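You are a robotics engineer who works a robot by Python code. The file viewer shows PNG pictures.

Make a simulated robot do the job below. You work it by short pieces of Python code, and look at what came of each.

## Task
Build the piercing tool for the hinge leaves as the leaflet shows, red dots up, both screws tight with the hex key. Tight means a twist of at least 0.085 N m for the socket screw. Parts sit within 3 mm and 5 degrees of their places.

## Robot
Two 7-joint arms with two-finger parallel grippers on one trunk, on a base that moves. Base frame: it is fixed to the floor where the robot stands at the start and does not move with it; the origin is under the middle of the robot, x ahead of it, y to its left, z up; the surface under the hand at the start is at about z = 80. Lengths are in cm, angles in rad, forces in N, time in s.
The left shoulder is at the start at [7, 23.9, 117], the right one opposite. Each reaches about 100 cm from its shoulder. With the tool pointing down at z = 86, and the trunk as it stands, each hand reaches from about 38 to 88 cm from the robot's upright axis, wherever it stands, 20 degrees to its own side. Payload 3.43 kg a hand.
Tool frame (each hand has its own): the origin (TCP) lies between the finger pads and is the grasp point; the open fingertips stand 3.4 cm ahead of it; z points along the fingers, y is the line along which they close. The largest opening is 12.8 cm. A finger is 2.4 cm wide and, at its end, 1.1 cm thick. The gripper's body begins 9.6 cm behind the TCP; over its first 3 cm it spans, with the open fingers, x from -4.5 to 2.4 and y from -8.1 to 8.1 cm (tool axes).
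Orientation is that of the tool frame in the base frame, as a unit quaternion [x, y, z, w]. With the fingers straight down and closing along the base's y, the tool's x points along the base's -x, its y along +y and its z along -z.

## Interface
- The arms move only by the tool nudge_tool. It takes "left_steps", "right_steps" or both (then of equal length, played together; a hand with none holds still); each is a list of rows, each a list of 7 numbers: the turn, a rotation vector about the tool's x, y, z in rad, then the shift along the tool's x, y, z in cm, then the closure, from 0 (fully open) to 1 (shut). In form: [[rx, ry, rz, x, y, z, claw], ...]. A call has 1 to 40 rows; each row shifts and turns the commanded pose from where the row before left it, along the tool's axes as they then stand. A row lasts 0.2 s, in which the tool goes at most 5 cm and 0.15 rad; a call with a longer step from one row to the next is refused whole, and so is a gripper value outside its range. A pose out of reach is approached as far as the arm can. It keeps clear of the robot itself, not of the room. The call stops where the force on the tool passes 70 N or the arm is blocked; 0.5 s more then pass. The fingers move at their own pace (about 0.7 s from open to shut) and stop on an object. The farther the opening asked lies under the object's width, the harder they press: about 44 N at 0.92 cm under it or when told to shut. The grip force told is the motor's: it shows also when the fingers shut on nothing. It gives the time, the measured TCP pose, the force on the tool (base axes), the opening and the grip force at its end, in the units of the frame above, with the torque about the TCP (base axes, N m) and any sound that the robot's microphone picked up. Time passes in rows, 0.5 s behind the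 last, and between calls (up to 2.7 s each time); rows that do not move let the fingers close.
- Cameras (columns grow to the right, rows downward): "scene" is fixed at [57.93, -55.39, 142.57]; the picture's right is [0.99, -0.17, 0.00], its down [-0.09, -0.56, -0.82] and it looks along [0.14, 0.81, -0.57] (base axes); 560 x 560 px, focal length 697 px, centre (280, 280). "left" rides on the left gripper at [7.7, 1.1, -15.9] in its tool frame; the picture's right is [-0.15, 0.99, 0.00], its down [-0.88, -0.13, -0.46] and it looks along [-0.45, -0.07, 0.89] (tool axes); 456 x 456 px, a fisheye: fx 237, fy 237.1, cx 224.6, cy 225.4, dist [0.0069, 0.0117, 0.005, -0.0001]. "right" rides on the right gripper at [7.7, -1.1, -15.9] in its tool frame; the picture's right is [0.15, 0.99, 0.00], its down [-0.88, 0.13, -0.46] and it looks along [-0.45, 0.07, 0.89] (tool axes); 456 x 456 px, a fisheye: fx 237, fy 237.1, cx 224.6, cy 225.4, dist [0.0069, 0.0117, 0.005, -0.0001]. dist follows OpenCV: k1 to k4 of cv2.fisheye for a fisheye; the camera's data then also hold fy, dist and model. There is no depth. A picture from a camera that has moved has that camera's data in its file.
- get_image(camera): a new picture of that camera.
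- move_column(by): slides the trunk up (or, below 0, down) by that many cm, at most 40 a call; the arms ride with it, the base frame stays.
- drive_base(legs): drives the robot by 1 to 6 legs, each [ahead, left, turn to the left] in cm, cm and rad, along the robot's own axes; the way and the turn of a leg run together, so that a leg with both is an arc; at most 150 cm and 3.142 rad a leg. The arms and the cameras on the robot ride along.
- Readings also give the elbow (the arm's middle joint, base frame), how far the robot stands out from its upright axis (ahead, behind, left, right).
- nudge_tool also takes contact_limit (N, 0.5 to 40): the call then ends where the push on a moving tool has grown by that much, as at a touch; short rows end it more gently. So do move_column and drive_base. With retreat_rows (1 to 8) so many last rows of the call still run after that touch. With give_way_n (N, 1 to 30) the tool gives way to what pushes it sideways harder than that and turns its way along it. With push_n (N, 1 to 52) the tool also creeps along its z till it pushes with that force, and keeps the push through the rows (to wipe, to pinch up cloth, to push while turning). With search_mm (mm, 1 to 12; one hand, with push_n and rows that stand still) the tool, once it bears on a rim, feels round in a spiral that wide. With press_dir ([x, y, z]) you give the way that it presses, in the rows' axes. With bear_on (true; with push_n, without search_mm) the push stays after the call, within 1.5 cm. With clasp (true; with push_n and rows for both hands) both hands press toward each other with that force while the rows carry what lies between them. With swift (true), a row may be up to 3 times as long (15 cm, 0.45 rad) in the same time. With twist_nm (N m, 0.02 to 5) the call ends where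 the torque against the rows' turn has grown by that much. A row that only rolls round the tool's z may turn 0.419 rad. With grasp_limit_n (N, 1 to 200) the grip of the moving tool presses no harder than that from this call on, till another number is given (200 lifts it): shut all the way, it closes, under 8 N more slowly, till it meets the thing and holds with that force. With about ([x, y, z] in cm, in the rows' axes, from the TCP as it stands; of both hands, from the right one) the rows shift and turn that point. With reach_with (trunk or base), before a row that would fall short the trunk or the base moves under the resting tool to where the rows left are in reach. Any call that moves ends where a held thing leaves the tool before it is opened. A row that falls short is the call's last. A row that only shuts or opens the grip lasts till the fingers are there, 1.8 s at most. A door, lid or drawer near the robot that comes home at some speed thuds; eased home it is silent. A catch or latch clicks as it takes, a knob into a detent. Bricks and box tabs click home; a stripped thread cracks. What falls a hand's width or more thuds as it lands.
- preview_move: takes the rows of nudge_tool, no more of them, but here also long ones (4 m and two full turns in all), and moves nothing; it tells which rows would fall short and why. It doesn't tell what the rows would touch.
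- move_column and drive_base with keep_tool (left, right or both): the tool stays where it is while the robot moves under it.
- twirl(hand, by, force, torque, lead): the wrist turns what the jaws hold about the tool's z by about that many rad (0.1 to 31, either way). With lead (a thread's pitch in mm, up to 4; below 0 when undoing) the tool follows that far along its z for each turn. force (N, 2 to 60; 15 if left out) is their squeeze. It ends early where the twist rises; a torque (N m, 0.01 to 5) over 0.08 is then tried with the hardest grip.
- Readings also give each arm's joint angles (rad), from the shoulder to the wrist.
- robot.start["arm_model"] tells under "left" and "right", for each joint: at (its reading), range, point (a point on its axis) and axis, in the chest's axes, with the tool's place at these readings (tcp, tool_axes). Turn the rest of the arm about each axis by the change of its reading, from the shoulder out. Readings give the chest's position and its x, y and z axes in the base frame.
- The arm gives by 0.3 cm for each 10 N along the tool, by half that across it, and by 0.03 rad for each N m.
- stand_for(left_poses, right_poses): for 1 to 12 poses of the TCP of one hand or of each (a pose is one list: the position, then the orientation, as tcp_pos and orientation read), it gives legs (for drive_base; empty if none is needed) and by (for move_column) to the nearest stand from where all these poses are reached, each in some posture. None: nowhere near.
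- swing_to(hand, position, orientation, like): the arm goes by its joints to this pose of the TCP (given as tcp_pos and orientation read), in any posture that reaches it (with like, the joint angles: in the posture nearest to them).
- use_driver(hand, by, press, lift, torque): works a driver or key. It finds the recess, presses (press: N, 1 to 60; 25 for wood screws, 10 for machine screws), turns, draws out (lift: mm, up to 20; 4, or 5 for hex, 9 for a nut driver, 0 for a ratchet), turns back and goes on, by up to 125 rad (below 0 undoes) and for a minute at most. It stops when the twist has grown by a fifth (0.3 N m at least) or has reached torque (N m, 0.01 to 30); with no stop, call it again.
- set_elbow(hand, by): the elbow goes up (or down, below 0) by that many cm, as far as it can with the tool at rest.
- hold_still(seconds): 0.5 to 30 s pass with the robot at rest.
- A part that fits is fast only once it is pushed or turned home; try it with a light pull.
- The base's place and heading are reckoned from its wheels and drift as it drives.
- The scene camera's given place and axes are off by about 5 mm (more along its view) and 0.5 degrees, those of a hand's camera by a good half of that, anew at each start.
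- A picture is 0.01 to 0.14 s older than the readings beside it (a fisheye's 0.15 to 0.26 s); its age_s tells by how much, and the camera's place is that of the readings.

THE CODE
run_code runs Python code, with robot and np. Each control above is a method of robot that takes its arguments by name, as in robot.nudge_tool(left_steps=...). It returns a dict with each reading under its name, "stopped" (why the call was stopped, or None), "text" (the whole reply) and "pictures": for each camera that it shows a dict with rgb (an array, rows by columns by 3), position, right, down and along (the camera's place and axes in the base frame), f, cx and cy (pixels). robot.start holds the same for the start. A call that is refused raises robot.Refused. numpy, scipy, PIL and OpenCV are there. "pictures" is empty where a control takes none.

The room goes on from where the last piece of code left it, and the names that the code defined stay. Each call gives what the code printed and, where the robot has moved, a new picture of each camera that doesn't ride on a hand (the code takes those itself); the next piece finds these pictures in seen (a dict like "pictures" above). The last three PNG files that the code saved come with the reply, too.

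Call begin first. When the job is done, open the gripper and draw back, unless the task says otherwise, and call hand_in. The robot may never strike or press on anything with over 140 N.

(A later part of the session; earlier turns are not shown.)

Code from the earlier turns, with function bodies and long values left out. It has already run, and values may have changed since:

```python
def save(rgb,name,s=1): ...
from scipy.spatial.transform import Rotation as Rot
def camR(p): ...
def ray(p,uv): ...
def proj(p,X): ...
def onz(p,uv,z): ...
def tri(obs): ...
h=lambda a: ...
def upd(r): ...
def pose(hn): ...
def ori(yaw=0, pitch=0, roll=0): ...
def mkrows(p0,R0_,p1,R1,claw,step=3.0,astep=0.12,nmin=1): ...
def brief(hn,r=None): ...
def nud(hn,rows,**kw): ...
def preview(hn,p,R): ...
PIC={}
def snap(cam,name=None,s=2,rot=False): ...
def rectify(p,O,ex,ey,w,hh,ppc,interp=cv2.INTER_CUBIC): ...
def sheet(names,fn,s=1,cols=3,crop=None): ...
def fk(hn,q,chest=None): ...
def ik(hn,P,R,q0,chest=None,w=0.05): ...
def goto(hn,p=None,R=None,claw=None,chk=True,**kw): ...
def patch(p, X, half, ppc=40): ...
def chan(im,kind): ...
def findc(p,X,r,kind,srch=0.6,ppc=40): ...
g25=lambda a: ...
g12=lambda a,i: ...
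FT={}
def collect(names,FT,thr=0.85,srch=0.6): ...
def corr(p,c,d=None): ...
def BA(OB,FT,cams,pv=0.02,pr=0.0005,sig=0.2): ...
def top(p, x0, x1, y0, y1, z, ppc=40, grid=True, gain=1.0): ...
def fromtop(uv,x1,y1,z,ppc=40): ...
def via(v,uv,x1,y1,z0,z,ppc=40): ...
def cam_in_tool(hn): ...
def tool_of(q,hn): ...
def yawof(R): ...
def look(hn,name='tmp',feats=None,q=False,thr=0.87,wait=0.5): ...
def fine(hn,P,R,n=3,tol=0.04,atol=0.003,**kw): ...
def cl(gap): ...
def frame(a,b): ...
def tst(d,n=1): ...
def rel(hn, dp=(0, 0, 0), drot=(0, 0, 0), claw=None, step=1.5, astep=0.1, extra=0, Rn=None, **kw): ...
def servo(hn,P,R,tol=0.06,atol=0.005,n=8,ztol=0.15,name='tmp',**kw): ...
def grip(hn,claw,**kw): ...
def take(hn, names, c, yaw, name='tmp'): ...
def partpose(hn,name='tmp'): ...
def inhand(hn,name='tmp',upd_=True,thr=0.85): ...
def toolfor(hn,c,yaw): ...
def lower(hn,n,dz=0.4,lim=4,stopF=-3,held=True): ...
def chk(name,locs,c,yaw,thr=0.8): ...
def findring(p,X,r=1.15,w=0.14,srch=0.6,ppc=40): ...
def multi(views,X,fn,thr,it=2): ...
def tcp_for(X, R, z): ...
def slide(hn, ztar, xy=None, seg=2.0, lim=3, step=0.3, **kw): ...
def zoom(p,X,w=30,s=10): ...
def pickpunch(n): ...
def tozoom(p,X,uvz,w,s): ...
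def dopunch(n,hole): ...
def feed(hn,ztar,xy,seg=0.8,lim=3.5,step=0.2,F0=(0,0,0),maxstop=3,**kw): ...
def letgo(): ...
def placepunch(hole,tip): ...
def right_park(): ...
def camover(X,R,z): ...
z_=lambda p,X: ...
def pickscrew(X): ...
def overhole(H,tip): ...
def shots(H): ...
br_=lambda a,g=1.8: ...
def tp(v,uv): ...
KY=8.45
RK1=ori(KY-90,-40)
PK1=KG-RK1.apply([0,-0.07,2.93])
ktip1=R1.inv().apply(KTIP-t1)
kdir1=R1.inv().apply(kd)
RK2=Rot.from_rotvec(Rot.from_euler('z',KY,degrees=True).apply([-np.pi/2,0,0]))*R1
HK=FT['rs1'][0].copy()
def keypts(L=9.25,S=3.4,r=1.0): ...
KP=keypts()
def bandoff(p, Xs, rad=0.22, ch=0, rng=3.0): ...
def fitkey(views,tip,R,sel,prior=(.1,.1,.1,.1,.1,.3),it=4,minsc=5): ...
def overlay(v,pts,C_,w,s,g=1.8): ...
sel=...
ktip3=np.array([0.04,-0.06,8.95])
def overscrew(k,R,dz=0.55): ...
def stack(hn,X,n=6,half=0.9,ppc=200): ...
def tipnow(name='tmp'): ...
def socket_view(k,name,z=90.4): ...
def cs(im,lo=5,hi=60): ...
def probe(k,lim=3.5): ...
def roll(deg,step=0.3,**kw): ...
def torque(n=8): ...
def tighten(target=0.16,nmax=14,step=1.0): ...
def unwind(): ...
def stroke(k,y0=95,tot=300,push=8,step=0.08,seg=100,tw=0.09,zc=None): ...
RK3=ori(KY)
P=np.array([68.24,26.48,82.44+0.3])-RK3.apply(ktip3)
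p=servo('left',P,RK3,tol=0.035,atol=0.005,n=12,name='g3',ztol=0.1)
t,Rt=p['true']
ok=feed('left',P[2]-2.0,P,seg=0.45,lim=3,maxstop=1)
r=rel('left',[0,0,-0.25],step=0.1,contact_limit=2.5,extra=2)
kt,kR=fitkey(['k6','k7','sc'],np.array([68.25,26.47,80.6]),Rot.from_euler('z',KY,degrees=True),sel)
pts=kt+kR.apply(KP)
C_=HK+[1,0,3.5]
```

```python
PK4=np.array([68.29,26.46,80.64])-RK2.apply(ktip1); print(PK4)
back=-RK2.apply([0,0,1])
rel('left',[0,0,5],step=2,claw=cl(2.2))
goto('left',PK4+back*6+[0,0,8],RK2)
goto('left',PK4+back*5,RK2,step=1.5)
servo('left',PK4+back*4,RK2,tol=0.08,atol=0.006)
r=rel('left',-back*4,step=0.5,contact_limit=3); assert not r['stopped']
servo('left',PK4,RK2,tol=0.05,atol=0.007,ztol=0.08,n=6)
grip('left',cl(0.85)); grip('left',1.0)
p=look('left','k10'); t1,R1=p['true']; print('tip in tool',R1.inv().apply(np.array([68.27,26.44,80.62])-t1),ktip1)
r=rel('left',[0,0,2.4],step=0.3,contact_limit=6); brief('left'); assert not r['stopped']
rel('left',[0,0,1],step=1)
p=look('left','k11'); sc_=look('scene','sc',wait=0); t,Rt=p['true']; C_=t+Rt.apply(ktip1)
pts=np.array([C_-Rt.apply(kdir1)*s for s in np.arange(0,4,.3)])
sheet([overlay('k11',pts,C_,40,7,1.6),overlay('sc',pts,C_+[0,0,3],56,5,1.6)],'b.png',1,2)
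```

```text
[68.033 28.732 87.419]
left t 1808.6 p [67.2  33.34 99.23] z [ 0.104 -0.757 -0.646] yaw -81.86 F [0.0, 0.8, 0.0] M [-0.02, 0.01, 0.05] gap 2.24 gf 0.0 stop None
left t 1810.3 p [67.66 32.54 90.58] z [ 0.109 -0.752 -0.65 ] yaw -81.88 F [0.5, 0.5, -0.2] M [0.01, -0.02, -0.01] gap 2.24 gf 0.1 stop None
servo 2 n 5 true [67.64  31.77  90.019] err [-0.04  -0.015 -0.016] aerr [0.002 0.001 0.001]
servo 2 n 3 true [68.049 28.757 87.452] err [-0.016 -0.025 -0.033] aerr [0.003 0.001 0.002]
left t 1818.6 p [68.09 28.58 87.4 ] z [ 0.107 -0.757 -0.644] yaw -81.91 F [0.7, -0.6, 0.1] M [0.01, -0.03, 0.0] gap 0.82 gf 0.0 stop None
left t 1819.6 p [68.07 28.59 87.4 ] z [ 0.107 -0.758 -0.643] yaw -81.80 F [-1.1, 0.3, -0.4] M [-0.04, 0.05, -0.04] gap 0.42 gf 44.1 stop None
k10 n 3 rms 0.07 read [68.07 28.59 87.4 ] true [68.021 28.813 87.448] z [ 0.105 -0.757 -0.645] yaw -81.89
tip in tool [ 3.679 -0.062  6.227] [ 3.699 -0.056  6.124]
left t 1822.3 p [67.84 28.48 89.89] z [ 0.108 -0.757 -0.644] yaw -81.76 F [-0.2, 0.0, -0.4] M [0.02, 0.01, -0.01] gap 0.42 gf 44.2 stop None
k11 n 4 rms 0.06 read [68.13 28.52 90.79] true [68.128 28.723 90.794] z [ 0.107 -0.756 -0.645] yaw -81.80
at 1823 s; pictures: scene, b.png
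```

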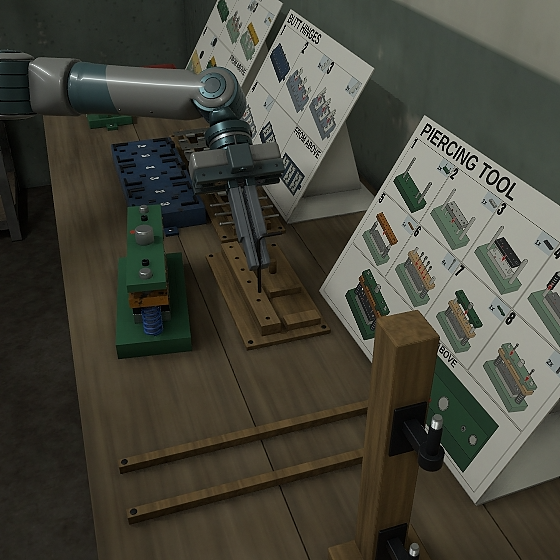

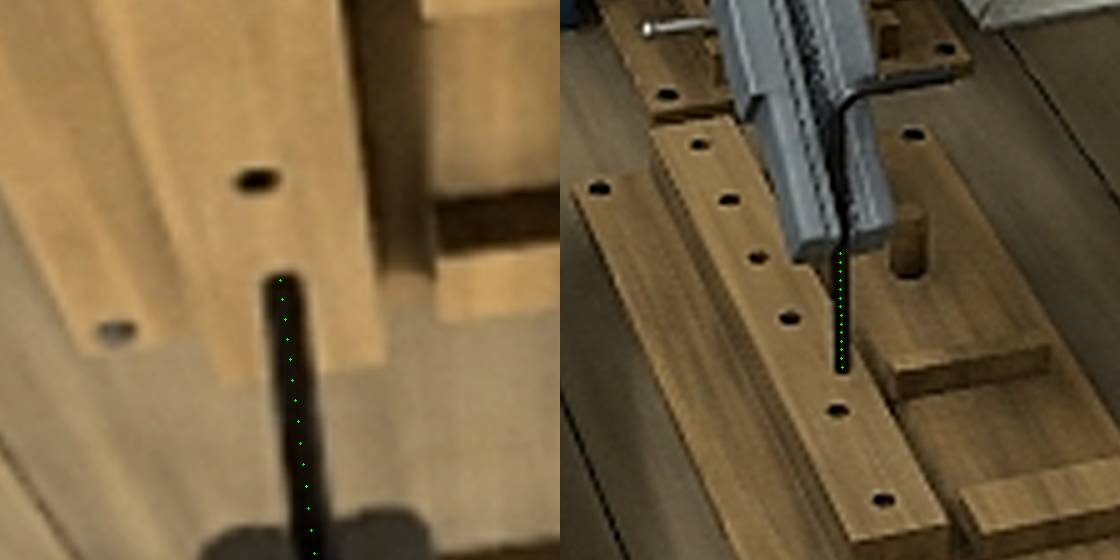

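```python
rel('left',[0,0,8],step=1.5)
goto('left',[70,27,100],ori(KY-90,0))
goto('left',PK1+[0,0,9],RK1)
goto('left',PK1+[0,0,2],RK1,step=1.5)
p=servo('left',PK1+[0,0,0.7],RK1,tol=0.06,atol=0.006)
r=rel('left',[0,0,-0.85],step=0.12,contact_limit=2.5,extra=2); print(r['stopped']); look('left'); print(PK1)
grip('left',cl(0.9)); grip('left',cl(1.3))
r=rel('left',[0,0,4],step=0.5,contact_limit=4); brief('left')
rel('left',[0,0,8],step=2)
goto('left',[70,24,97],ori(KY-90,0),claw=cl(9))
p=look('left','z0')
save(np.hstack([top(PIC[v],66,78,19,33,82.15,ppc=50,gain=2.0) for v in ['i0','z0']]),'t1.png')
```

```text
left t 1827.3 p [ 70.09  26.84 100.26] z [ 0.003  0.003 -1.   ] yaw -81.40 F [-0.1, -0.1, 0.7] M [0.0, 0.05, 0.04] gap 0.42 gf 44.4 stop None
left t 1829.1 p [72.3  24.42 93.29] z [-0.091  0.637 -0.766] yaw -81.62 F [-0.9, 0.5, 0.3] M [0.0, 0.04, -0.02] gap 0.42 gf 44.3 stop None
left t 1831.0 p [72.   24.58 86.44] z [-0.097  0.631 -0.77 ] yaw -81.55 F [0.8, -0.3, 0.3] M [0.0, 0.0, 0.01] gap 0.42 gf 44.1 stop None
servo 3 n 10 true [72.104 24.41  85.069] err [0.04  0.041 0.025] aerr [-0.    -0.003  0.002]
stopped in row 9 (left hand): the force on the tool changed by as much as was asked; the commanded pose now lies on the row's line, as far along as the tool got
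tmp n 10 rms 0.15 read [72.14 24.57 84.37] true [72.226 24.446 84.484] z [-0.096  0.636 -0.766] yaw -81.60
[72.143 24.451 84.395]
left t 1838.2 p [72.12 24.57 84.4 ] z [-0.101  0.639 -0.762] yaw -81.42 F [0.5, 0.1, -0.1] M [0.0, -0.02, -0.01] gap 0.91 gf 0.1 stop None
left t 1839.3 p [72.11 24.57 84.34] z [-0.101  0.639 -0.762] yaw -81.42 F [-0.8, -0.1, 0.1] M [-0.03, 0.0, 0.02] gap 1.28 gf 0.1 stop None
left t 1841.4 p [72.1  24.59 88.39] z [-0.099  0.639 -0.763] yaw -81.45 F [-0.3, 0.4, 0.6] M [0.03, -0.01, 0.02] gap 1.28 gf 0.1 stop None
left t 1844.4 p [70.06 23.97 96.86] z [-0.002  0.001 -1.   ] yaw -81.40 F [0.2, 0.2, 0.6] M [-0.03, -0.02, -0.01] gap 8.99 gf 0.2 stop None
z0 n 11 rms 0.16 read [70.07 24.   96.89] true [70.101 23.913 97.055] z [-0.001  0.001 -1.   ] yaw -81.45
at 1845 s; pictures: scene, t1.png
```

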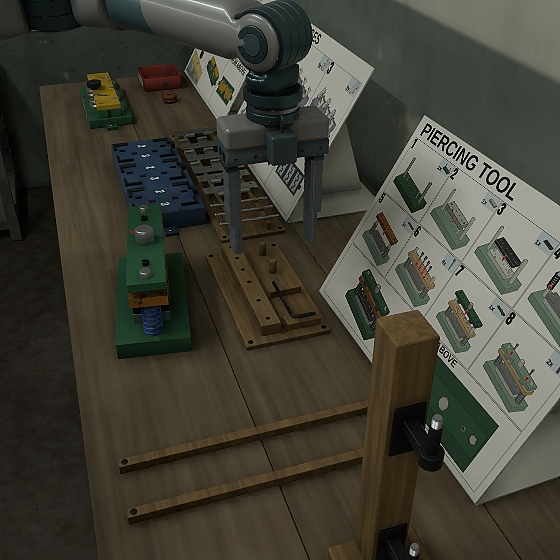

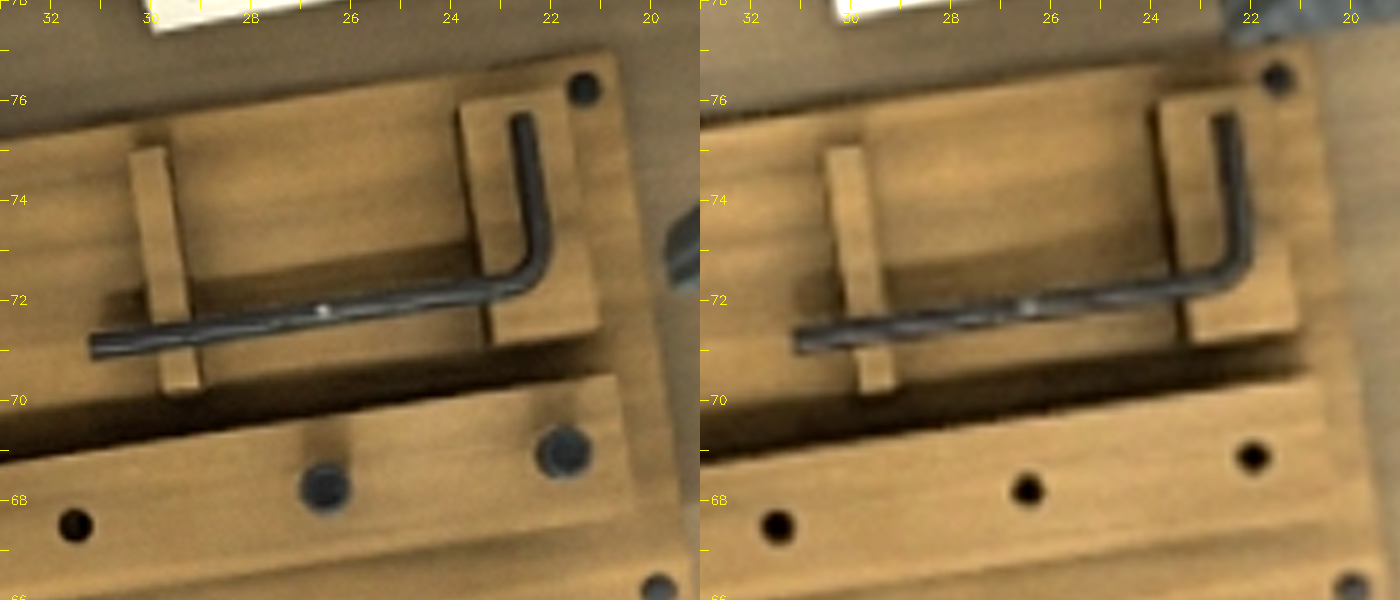

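```python
goto('left',[60.5,31,102],ori(0),claw=0); p=look('left','z1')
for n in ['PL','PR','Gr4']:
    Y,s_=findc(p,FT[n][0],FT[n][1],FT[n][2],.4); print(n,(Y-FT[n][0])[:2],round(s_,2))
save(top(p,46,60,18,44,91.5,gain=1.4),'t1.png')
goto('left',[54,51,110],ori(0))
goto('right',[50,-20,112],ori(0,5),q=True)
goto('right',[52,-2,106],ori(0,20),q=True)
goto('right',[52,8,104],ori(20,40),q=True)
goto('right',[47,17,101],ori(33,55),step=2,q=True)
goto('right',[42.5,23.5,96],ori(33,61),step=1.5)
p=look('right','v1')
save(br_(rectify(p,[52.9,46,96],[0,-1,0],[0,0,-1],28,18,48),1.4),'b.png')
right_park(); brief('left')
```

```text
left t 1847.9 p [ 60.38  31.   102.09] z [ 0.002 -0.002 -1.   ] yaw 0.11 F [0.0, 0.5, -0.9] M [0.04, -0.01, -0.02] gap 12.8 gf 0.1 stop None
z1 n 8 rms 0.08 read [ 60.39  31.02 102.12] true [ 60.424  31.131 102.097] z [ 0.002 -0.004 -1.   ] yaw 0.08
PL [0.025 0.018] 0.87
PR [-0.001  0.008] 0.93
Gr4 [ 0.017 -0.01 ] 0.98
left t 1851.1 p [ 53.93  50.87 109.91] z [ 0.002 -0.004 -1.   ] yaw 0.11 F [-0.1, -0.4, 0.6] M [0.01, 0.0, 0.01] gap 12.8 gf 0.0 stop None
right t 1860.7 p [42.48 23.74 96.24] z [ 0.732  0.474 -0.488] yaw 32.97 F [0.5, 0.3, -0.2] M [0.01, 0.02, 0.01] gap 12.75 gf 0.0 stop None
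v1 n 1 rms 0.00 read [42.48 23.72 96.24] true [42.569 23.495 96.158] z [ 0.731  0.476 -0.488] yaw 33.10
right t 1868.7 p [ 42.03 -36.24 110.22] z [ 0.004 -0.002 -1.   ] yaw 0.23 F [-0.4, -0.5, -0.2] M [-0.02, 0.0, 0.0] gap 12.75 gf 0.0 stop None
left t 1868.7 p [ 53.95  50.94 109.92] z [ 0.    -0.004 -1.   ] yaw 0.11 F [-0.3, -0.5, 0.5] M [-0.03, 0.03, 0.03] gap 12.8 gf 0.1 stop None
at 1869 s; pictures: scene, t1.png, b.png
```

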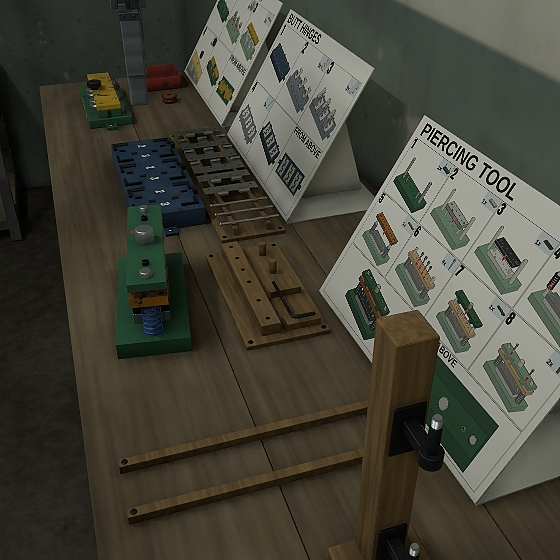

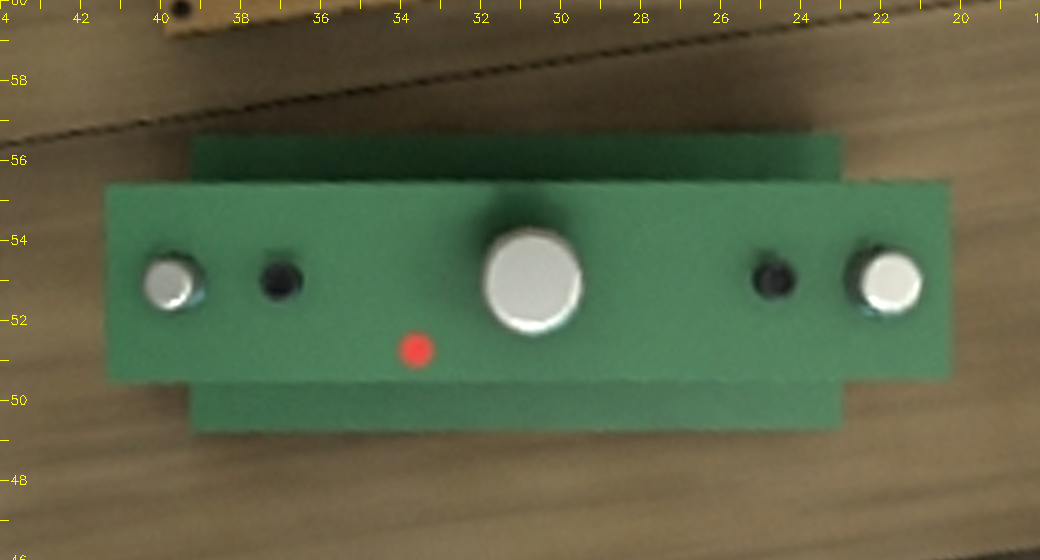

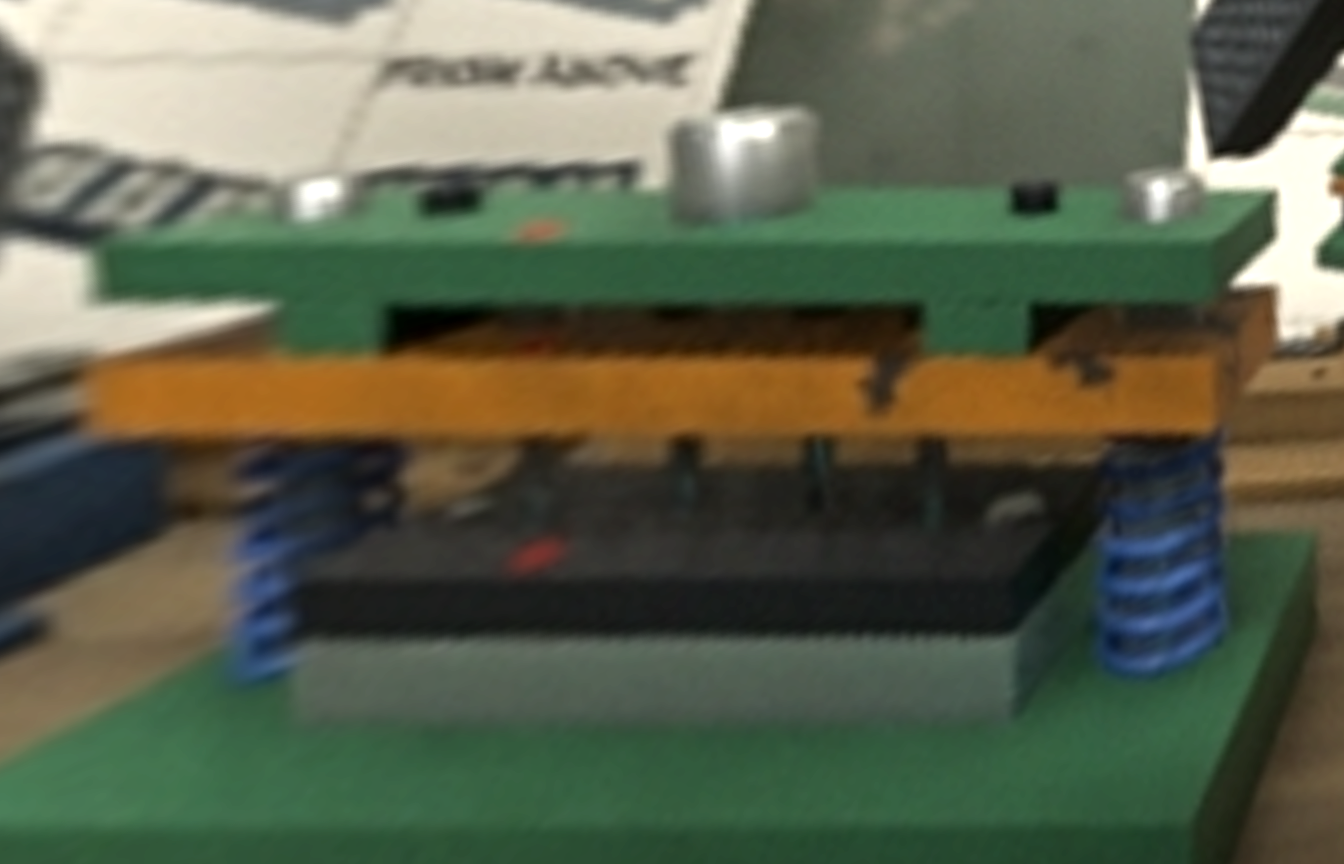

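Request:
hand_in()

```text
Handed in.
```

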